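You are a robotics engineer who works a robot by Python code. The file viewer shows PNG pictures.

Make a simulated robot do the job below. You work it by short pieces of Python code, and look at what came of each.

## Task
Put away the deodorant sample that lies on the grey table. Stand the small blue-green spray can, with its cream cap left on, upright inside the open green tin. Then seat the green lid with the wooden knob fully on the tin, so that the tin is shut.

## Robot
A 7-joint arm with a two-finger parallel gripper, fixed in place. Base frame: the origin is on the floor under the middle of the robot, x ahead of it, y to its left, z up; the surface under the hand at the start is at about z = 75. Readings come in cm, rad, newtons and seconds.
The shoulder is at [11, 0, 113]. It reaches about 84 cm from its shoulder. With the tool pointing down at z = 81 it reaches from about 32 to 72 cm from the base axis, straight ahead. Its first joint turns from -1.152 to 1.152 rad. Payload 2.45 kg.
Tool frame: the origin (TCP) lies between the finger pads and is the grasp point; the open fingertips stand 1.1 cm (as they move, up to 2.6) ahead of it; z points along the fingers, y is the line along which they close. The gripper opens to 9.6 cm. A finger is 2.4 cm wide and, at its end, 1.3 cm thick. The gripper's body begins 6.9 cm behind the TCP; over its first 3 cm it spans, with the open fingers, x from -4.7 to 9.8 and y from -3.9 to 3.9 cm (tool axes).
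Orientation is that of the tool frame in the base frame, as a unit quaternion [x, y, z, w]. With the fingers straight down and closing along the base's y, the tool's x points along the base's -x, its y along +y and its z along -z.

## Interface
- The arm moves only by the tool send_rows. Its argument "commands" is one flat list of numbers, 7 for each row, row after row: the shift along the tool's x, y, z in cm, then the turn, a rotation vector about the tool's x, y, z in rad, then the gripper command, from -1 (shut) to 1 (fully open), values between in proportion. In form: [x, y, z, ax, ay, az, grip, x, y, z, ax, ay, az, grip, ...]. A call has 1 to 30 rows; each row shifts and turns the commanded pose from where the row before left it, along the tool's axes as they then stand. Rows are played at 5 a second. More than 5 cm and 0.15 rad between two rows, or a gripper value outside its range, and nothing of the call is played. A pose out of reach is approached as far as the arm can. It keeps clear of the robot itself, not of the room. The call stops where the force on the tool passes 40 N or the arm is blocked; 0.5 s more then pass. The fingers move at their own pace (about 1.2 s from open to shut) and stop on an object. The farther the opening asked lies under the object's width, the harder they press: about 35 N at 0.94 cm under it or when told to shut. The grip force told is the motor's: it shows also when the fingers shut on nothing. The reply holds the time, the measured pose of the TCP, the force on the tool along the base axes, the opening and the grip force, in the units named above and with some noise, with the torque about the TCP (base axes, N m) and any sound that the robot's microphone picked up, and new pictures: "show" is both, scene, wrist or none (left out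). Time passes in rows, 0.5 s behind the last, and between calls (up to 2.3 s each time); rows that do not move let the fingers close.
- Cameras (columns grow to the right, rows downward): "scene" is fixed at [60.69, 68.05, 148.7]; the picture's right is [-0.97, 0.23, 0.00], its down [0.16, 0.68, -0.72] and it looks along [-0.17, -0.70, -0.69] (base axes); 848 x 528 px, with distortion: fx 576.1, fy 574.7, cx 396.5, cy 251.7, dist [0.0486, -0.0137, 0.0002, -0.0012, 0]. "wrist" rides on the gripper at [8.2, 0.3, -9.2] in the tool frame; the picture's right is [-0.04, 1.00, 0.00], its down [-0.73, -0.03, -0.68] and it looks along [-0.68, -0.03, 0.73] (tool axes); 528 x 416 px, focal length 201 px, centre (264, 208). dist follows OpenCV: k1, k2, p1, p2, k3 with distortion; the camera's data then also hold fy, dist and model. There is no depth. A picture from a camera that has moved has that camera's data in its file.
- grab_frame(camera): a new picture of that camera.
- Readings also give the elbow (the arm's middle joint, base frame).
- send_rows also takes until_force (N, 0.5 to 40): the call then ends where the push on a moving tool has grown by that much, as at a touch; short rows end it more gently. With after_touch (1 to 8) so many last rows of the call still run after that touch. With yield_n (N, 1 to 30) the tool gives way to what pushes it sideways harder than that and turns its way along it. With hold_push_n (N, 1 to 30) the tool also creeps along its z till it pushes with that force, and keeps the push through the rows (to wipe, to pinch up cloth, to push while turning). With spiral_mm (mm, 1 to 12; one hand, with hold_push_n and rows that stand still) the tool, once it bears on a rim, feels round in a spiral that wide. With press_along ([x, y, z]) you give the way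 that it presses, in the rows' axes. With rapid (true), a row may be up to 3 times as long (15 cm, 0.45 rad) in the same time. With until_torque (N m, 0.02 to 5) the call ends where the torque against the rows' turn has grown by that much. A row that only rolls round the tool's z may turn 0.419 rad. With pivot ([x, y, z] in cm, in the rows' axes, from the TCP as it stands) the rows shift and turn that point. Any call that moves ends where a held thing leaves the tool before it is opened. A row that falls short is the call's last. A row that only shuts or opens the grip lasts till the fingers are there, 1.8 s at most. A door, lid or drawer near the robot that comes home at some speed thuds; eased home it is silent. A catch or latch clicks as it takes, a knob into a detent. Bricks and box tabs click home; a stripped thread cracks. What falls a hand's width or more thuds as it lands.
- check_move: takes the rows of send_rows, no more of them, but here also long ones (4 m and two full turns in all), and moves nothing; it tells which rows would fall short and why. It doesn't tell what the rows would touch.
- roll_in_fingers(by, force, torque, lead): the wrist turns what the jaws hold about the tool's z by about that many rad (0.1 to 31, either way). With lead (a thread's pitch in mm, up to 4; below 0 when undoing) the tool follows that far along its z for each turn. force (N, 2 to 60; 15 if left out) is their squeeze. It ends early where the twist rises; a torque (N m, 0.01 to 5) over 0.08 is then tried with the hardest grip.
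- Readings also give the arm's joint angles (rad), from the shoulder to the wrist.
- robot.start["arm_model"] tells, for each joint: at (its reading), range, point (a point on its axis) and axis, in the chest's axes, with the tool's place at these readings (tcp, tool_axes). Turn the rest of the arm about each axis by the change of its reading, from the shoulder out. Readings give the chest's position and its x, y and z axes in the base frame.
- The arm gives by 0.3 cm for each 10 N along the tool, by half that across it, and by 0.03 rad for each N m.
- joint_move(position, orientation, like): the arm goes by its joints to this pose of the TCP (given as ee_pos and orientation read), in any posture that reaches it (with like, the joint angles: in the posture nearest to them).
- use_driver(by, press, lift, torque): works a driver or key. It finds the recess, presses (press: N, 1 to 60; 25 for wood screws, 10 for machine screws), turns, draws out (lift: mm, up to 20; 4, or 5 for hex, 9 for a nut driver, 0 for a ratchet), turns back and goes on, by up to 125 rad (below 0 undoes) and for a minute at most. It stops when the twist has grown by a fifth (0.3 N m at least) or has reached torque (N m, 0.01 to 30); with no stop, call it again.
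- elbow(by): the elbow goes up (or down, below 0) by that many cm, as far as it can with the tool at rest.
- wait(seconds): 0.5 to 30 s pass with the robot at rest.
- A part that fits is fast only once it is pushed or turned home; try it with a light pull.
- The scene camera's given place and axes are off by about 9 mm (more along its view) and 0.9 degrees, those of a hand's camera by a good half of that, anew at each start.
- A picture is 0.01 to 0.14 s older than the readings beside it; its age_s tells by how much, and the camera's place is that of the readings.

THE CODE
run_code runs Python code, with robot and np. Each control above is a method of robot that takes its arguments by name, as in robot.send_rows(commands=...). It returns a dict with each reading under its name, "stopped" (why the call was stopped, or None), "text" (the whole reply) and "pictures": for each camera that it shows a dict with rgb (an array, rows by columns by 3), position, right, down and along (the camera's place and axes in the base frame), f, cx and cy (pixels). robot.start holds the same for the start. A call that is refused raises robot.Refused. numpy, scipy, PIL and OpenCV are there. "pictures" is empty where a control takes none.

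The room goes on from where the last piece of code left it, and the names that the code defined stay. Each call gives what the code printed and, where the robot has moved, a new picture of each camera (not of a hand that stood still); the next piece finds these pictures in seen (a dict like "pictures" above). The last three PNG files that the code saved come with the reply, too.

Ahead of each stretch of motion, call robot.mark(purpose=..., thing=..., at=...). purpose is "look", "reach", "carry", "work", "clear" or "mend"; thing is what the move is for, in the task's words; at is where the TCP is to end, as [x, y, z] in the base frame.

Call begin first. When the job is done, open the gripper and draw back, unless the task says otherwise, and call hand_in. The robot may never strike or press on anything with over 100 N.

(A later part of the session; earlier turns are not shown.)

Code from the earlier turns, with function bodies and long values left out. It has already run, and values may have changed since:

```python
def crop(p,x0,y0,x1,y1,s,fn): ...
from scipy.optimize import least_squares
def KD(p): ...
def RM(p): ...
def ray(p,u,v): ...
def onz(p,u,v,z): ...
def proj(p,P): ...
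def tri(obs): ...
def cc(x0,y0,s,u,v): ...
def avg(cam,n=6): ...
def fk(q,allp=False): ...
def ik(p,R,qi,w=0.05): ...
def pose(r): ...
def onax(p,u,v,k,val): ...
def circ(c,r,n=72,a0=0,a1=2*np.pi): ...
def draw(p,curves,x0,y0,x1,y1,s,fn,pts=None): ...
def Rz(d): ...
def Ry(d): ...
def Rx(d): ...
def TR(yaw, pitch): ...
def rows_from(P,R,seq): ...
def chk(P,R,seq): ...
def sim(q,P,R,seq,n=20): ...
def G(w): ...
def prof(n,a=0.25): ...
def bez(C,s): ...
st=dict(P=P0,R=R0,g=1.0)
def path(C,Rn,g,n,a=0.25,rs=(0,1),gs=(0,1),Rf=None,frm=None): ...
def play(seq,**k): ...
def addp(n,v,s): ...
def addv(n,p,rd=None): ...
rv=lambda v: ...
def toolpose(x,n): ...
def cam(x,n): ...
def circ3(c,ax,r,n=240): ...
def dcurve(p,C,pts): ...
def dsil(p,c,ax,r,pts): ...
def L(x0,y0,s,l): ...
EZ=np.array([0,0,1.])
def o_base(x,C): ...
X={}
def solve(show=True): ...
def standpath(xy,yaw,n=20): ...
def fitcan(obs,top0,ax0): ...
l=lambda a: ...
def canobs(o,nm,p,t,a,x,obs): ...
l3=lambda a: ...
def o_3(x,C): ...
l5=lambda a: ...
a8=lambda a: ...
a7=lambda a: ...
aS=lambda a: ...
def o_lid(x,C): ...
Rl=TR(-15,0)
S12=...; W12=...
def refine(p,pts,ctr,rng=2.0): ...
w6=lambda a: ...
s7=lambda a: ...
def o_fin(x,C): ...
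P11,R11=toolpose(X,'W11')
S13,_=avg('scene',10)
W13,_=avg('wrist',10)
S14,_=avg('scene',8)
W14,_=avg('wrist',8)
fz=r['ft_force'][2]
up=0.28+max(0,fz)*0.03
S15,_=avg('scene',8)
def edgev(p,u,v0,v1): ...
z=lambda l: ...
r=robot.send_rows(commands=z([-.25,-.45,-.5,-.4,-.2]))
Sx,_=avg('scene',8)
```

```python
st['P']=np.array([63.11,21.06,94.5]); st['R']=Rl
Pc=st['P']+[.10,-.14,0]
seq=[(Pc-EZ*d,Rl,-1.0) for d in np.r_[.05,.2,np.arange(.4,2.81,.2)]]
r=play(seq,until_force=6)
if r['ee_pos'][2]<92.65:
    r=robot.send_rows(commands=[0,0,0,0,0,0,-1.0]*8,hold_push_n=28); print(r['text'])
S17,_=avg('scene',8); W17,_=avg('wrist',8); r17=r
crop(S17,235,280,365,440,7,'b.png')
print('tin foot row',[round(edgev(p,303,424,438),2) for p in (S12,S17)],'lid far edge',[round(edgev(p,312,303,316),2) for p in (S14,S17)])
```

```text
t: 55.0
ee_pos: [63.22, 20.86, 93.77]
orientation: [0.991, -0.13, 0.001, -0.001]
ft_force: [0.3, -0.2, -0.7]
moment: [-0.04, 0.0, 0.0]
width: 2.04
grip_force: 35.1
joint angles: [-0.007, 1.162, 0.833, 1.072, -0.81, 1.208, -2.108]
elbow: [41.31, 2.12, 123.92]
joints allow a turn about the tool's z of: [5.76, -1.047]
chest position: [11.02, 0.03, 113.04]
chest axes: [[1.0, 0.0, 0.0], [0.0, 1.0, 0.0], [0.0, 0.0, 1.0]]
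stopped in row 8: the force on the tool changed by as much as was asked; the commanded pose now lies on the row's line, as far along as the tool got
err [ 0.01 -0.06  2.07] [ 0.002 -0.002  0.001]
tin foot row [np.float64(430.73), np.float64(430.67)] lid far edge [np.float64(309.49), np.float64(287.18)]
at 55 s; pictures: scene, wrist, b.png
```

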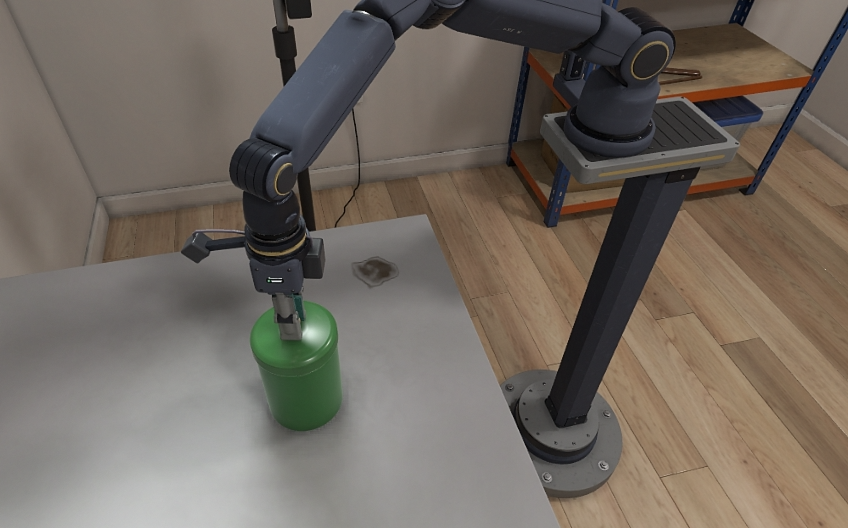

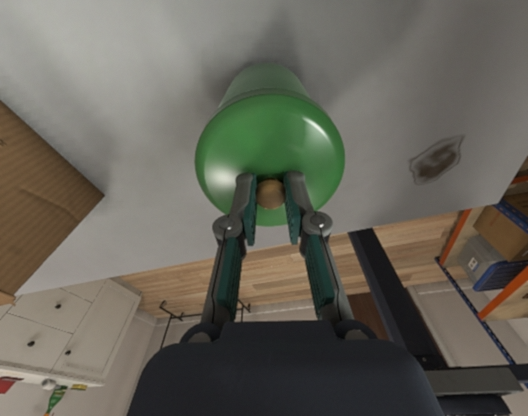

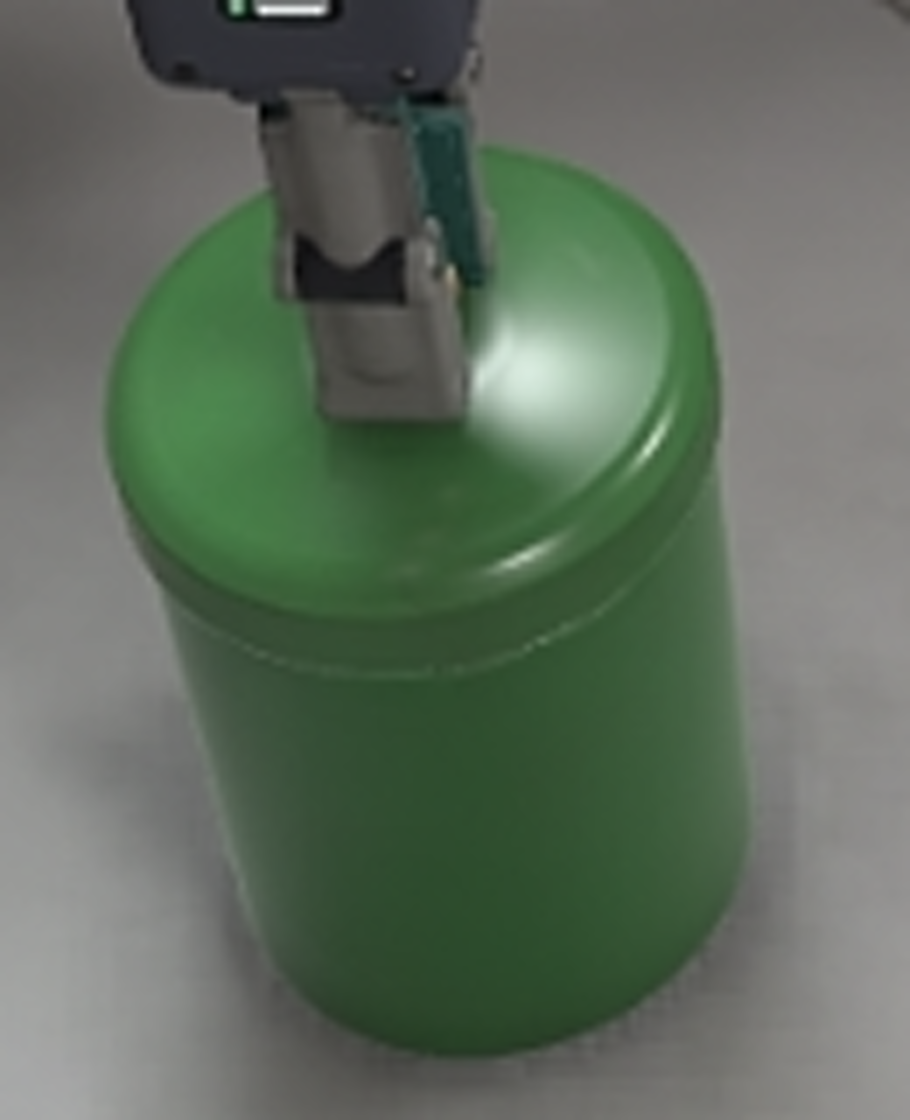

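```python
T=cam(X,'T'); hs=X['zs'][0]-X['zt'][0]; hk=X['zk'][0]-X['zt'][0]; up0=R11.T@EZ
def lidfit(Wp):
    c0=proj(T,circ3(X['lh']+up0*hs,up0,X['rl'][0],120)); ctr=c0.mean(0)
    sel=[q for q in c0 if (122<q[1]<205) or (q[1]>215 and 259<q[0]<283)]
    e=refine(Wp,sel,ctr,3.0)
    k0=X['lh']+up0*hk
    def f(v):
        u=up0+[v[0],v[1],0];u/=np.linalg.norm(u); return np.r_[dcurve(T,circ3(k0+[v[3],0,v[2]]-u*(hk-hs),u,X['rl'][0]),e),v[3]*100]
    s=least_squares(f,[0,0,0,0]); return s.x,np.std(s.fun)
for Wp in (W12,W13,W14,W17): print(lidfit(Wp))
crop(W17,180,60,360,250,6,'a.png')
```

```text
(array([0.007, 0.   , 0.014, 0.001]), np.float64(0.09516918159881492))
(array([0.007, 0.   , 0.016, 0.001]), np.float64(0.09266673701800705))
(array([ 0.008, -0.   ,  0.015,  0.   ]), np.float64(0.08360334279280004))
(array([0.016, 0.008, 0.013, 0.   ]), np.float64(0.08469247850126932))
at 55 s; pictures: a.png
```

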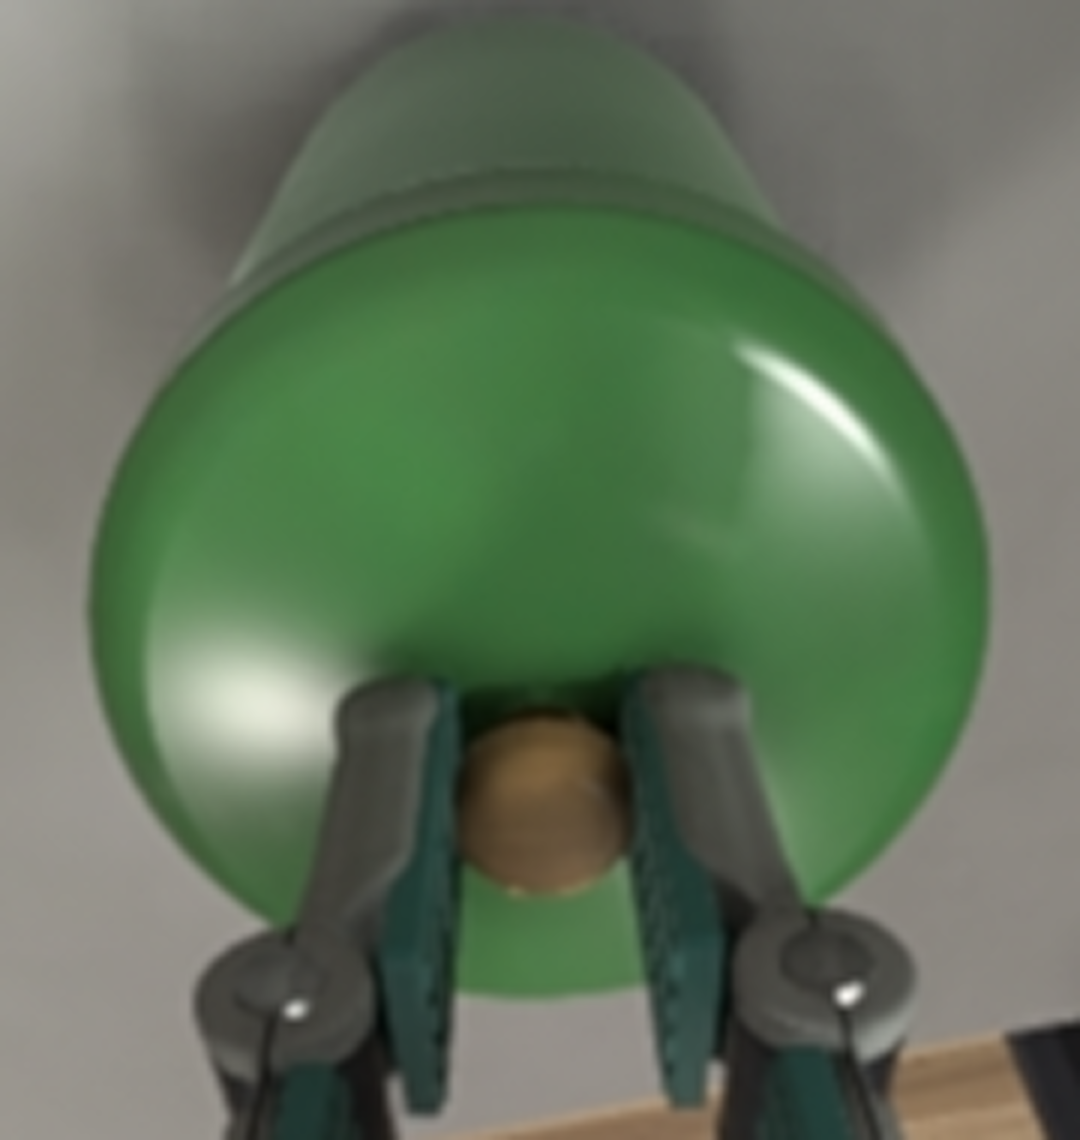

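```python
st['P']=np.array([63.26,20.77,93.75]); st['R']=Rl
Pc=st['P']+[-.11,.15,0]
seq=[(Pc-EZ*d,Rl,-1.0) for d in np.r_[-.1,-.1,np.arange(.1,2.11,.2)]]
r=play(seq,until_force=6)
if r['ee_pos'][2]<92.65:
    r=robot.send_rows(commands=[0,0,0,0,0,0,-1.0]*8,hold_push_n=28); print(r['text'])
S18,_=avg('scene',8); W18,_=avg('wrist',8); r18=r
crop(S18,235,280,365,440,7,'b.png'); print(lidfit(W18))
print('tin foot row',[round(edgev(p,303,424,438),2) for p in (S12,S18)],'lid far edge',[round(edgev(p,312,303,316),2) for p in (S14,S18)])
```

```text
t: 57.9
ee_pos: [62.97, 21.08, 92.32]
orientation: [0.991, -0.13, 0.002, 0.001]
ft_force: [-0.7, -0.2, 0.3]
moment: [-0.07, -0.04, -0.02]
width: 2.04
grip_force: 34.8
joint angles: [-0.016, 1.18, 0.819, 1.08, -0.819, 1.182, -2.098]
elbow: [41.51, 2.3, 123.67]
joints allow a turn about the tool's z of: [5.76, -1.047]
chest position: [11.02, 0.03, 113.04]
chest axes: [[1.0, 0.0, 0.0], [0.0, 1.0, 0.0], [0.0, 0.0, 1.0]]
heard: snap
stopped in row 12: the force on the tool changed by as much as was asked; the commanded pose now lies on the row's line, as far along as the tool got
err [-0.18  0.16  0.67] [-0.003 -0.004  0.001]
t: 59.7
ee_pos: [63.08, 21.11, 92.36]
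orientation: [0.991, -0.13, 0.002, -0.001]
ft_force: [-2.8, -2.9, 26.2]
mean force: [-3.55, -2.81, 22.54]
moment: [-0.15, 0.1, -0.04]
width: 2.04
grip_force: 34.9
joint angles: [-0.019, 1.183, 0.815, 1.073, -0.817, 1.182, -2.098]
elbow: [41.64, 2.91, 123.37]
joints allow a turn about the tool's z of: [5.76, -1.047]
chest position: [10.97, 0.01, 113.05]
chest axes: [[1.0, 0.0, 0.0005], [0.0, 1.0, 0.0002], [-0.0005, -0.0002, 1.0]]
(array([ 0.009,  0.002, -0.003,  0.   ]), np.float64(0.07830152127165738))
tin foot row [np.float64(430.73), np.float64(430.95)] lid far edge [np.float64(309.49), np.float64(309.69)]
at 60 s; pictures: scene, wrist, b.png
```

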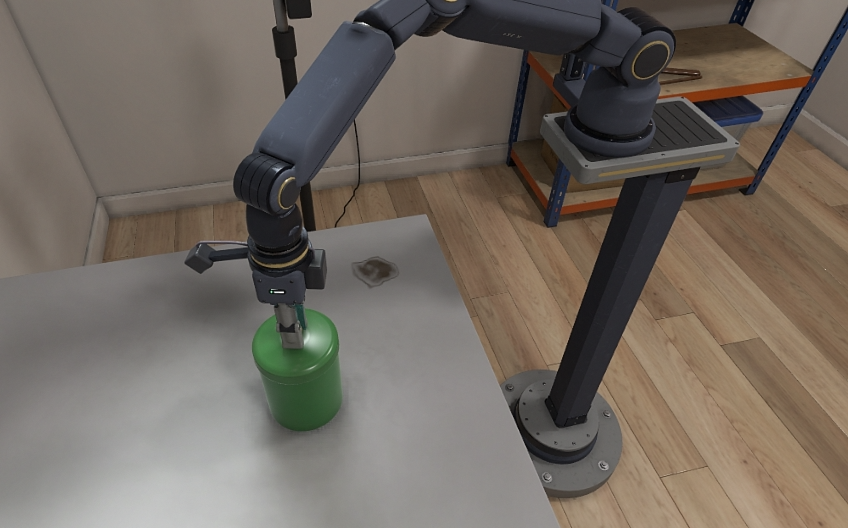

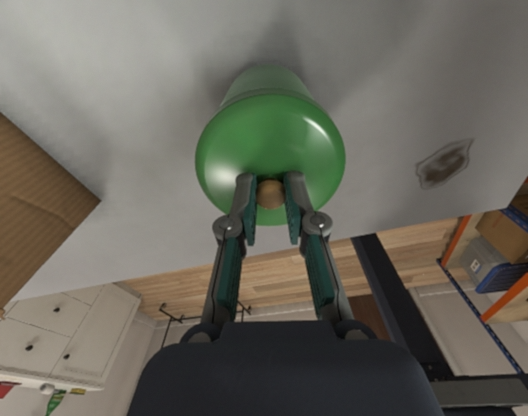

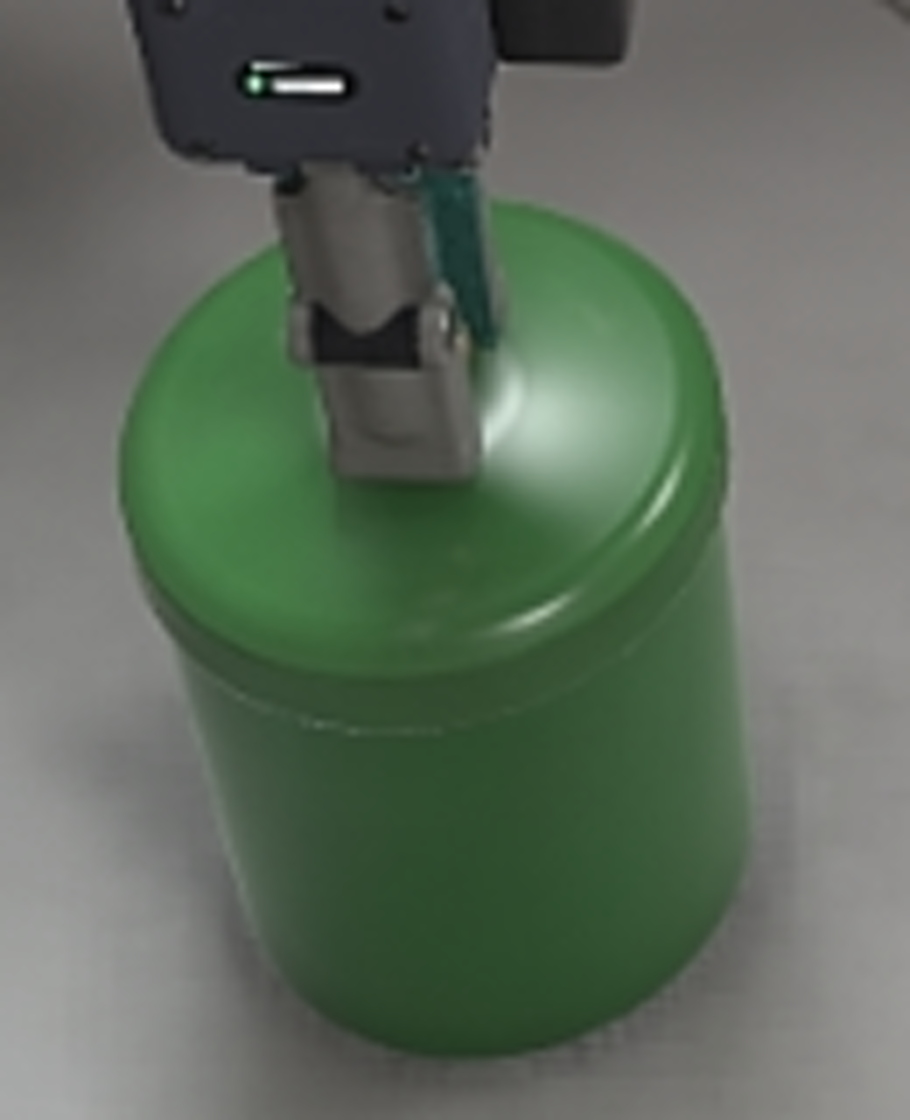

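```python
robot.mark(purpose='clear',thing='green lid with the wooden knob',at=[57.0,17.0,105.0])
r=robot.send_rows(commands=[0,0,0,0,0,0,-1.0]*4,hold_push_n=3.5); print(r['text'])
if 'pop' not in r['text'] and r['ft_force'][2]<6:
    st['P']=np.array(r['ee_pos']); st['R']=Rl; st['g']=-1.0; P=st['P']
    s0=[(P,Rl,G(6))]
    seq=s0+path([P+[0,0,9],np.array([57,17,105.])],Rl,1.0,11,a=.4,frm=s0[0])
    r=play(seq)
    S19,_=avg('scene',8); W19,_=avg('wrist',8); r19=r
    addv('W19',W19,pose(r19))
    zb=X['zr'][0]-1.55
    draw(dict(cam(X,'S'),rgb=S19['rgb']),[circ([*X['tin'],zb],X['rl'][0]),circ([*X['tin'],zb+hs],X['rl'][0]),circ([*X['tin'],zb+hk],1.05,24)],235,280,365,440,7,'a.png')
    print('tin foot row',[round(edgev(p,303,424,438),2) for p in (S12,S18,S19)],'lid far edge',[round(edgev(p,312,303,316),2) for p in (S14,S18,S19)])
```

```text
t: 60.8
ee_pos: [63.07, 21.11, 92.36]
orientation: [0.991, -0.13, 0.002, -0.001]
ft_force: [-1.0, -0.2, 0.3]
mean force: [-0.07, -1.19, 7.46]
moment: [-0.05, -0.1, -0.02]
width: 2.04
grip_force: 35.1
joint angles: [-0.017, 1.18, 0.813, 1.075, -0.815, 1.18, -2.098]
elbow: [41.3, 2.67, 123.88]
joints allow a turn about the tool's z of: [5.76, -1.047]
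chest position: [11.02, 0.03, 113.04]
chest axes: [[1.0, 0.0, 0.0], [0.0, 1.0, 0.0], [0.0, 0.0, 1.0]]
t: 64.5
ee_pos: [56.89, 16.92, 104.95]
orientation: [0.991, -0.131, -0.001, -0.003]
ft_force: [0.3, 0.5, 0.6]
moment: [-0.01, 0.02, -0.03]
width: 9.58
grip_force: 0.2
joint angles: [0.197, 0.815, 0.935, 1.41, -0.66, 1.246, -2.087]
elbow: [35.67, -2.91, 133.95]
joints allow a turn about the tool's z of: [6.109, -1.047]
chest position: [11.02, 0.03, 113.04]
chest axes: [[1.0, 0.0, 0.0], [0.0, 1.0, 0.0], [0.0, 0.0, 1.0]]
err [-0.11 -0.08 -0.05] [ 0.006  0.001 -0.001]
tin foot row [np.float64(430.73), np.float64(430.95), np.float64(430.96)] lid far edge [np.float64(309.49), np.float64(309.69), np.float64(309.62)]
at 64 s; pictures: scene, wrist, a.png
```

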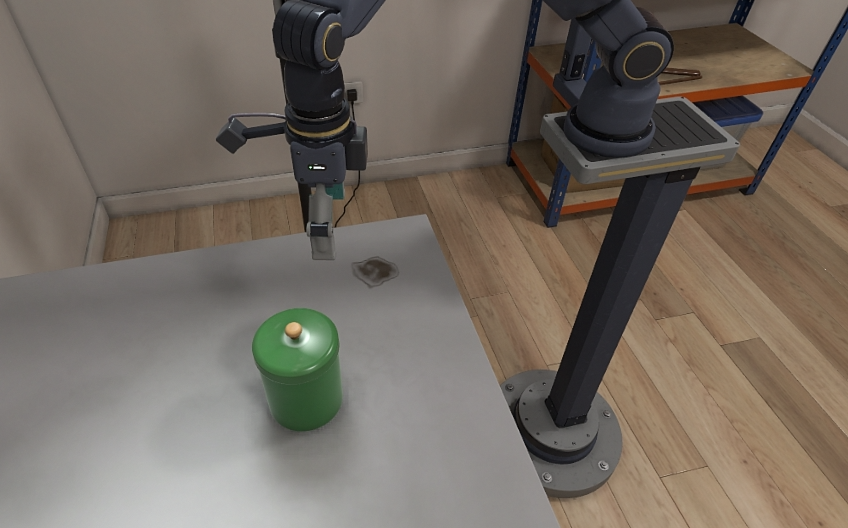

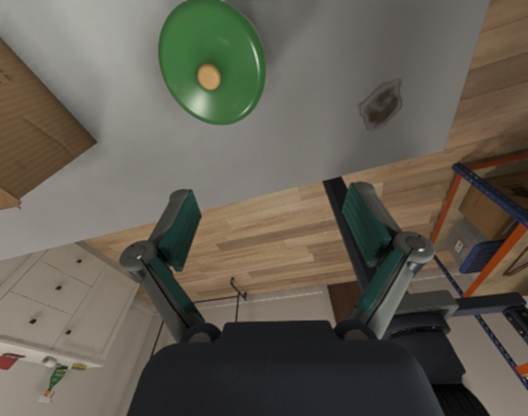

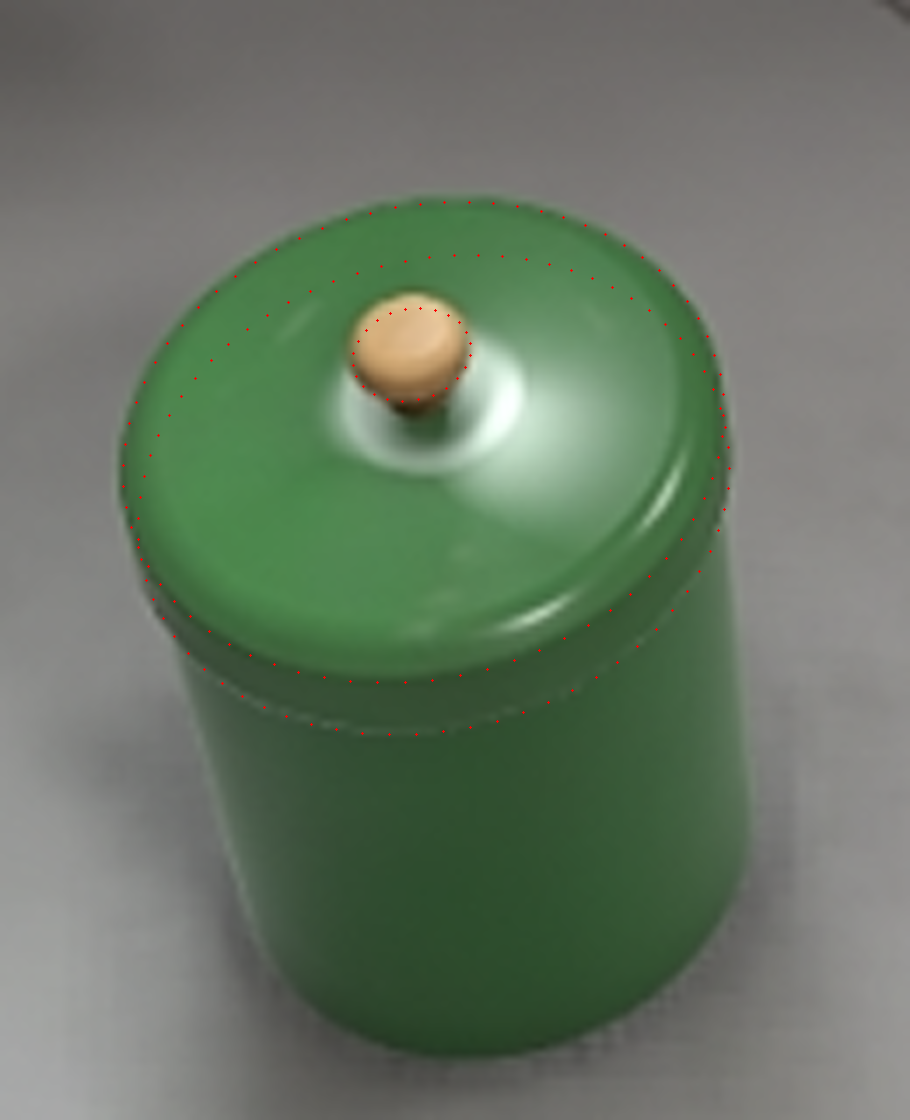

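Request:
hand_in()

```text
Handed in.
```

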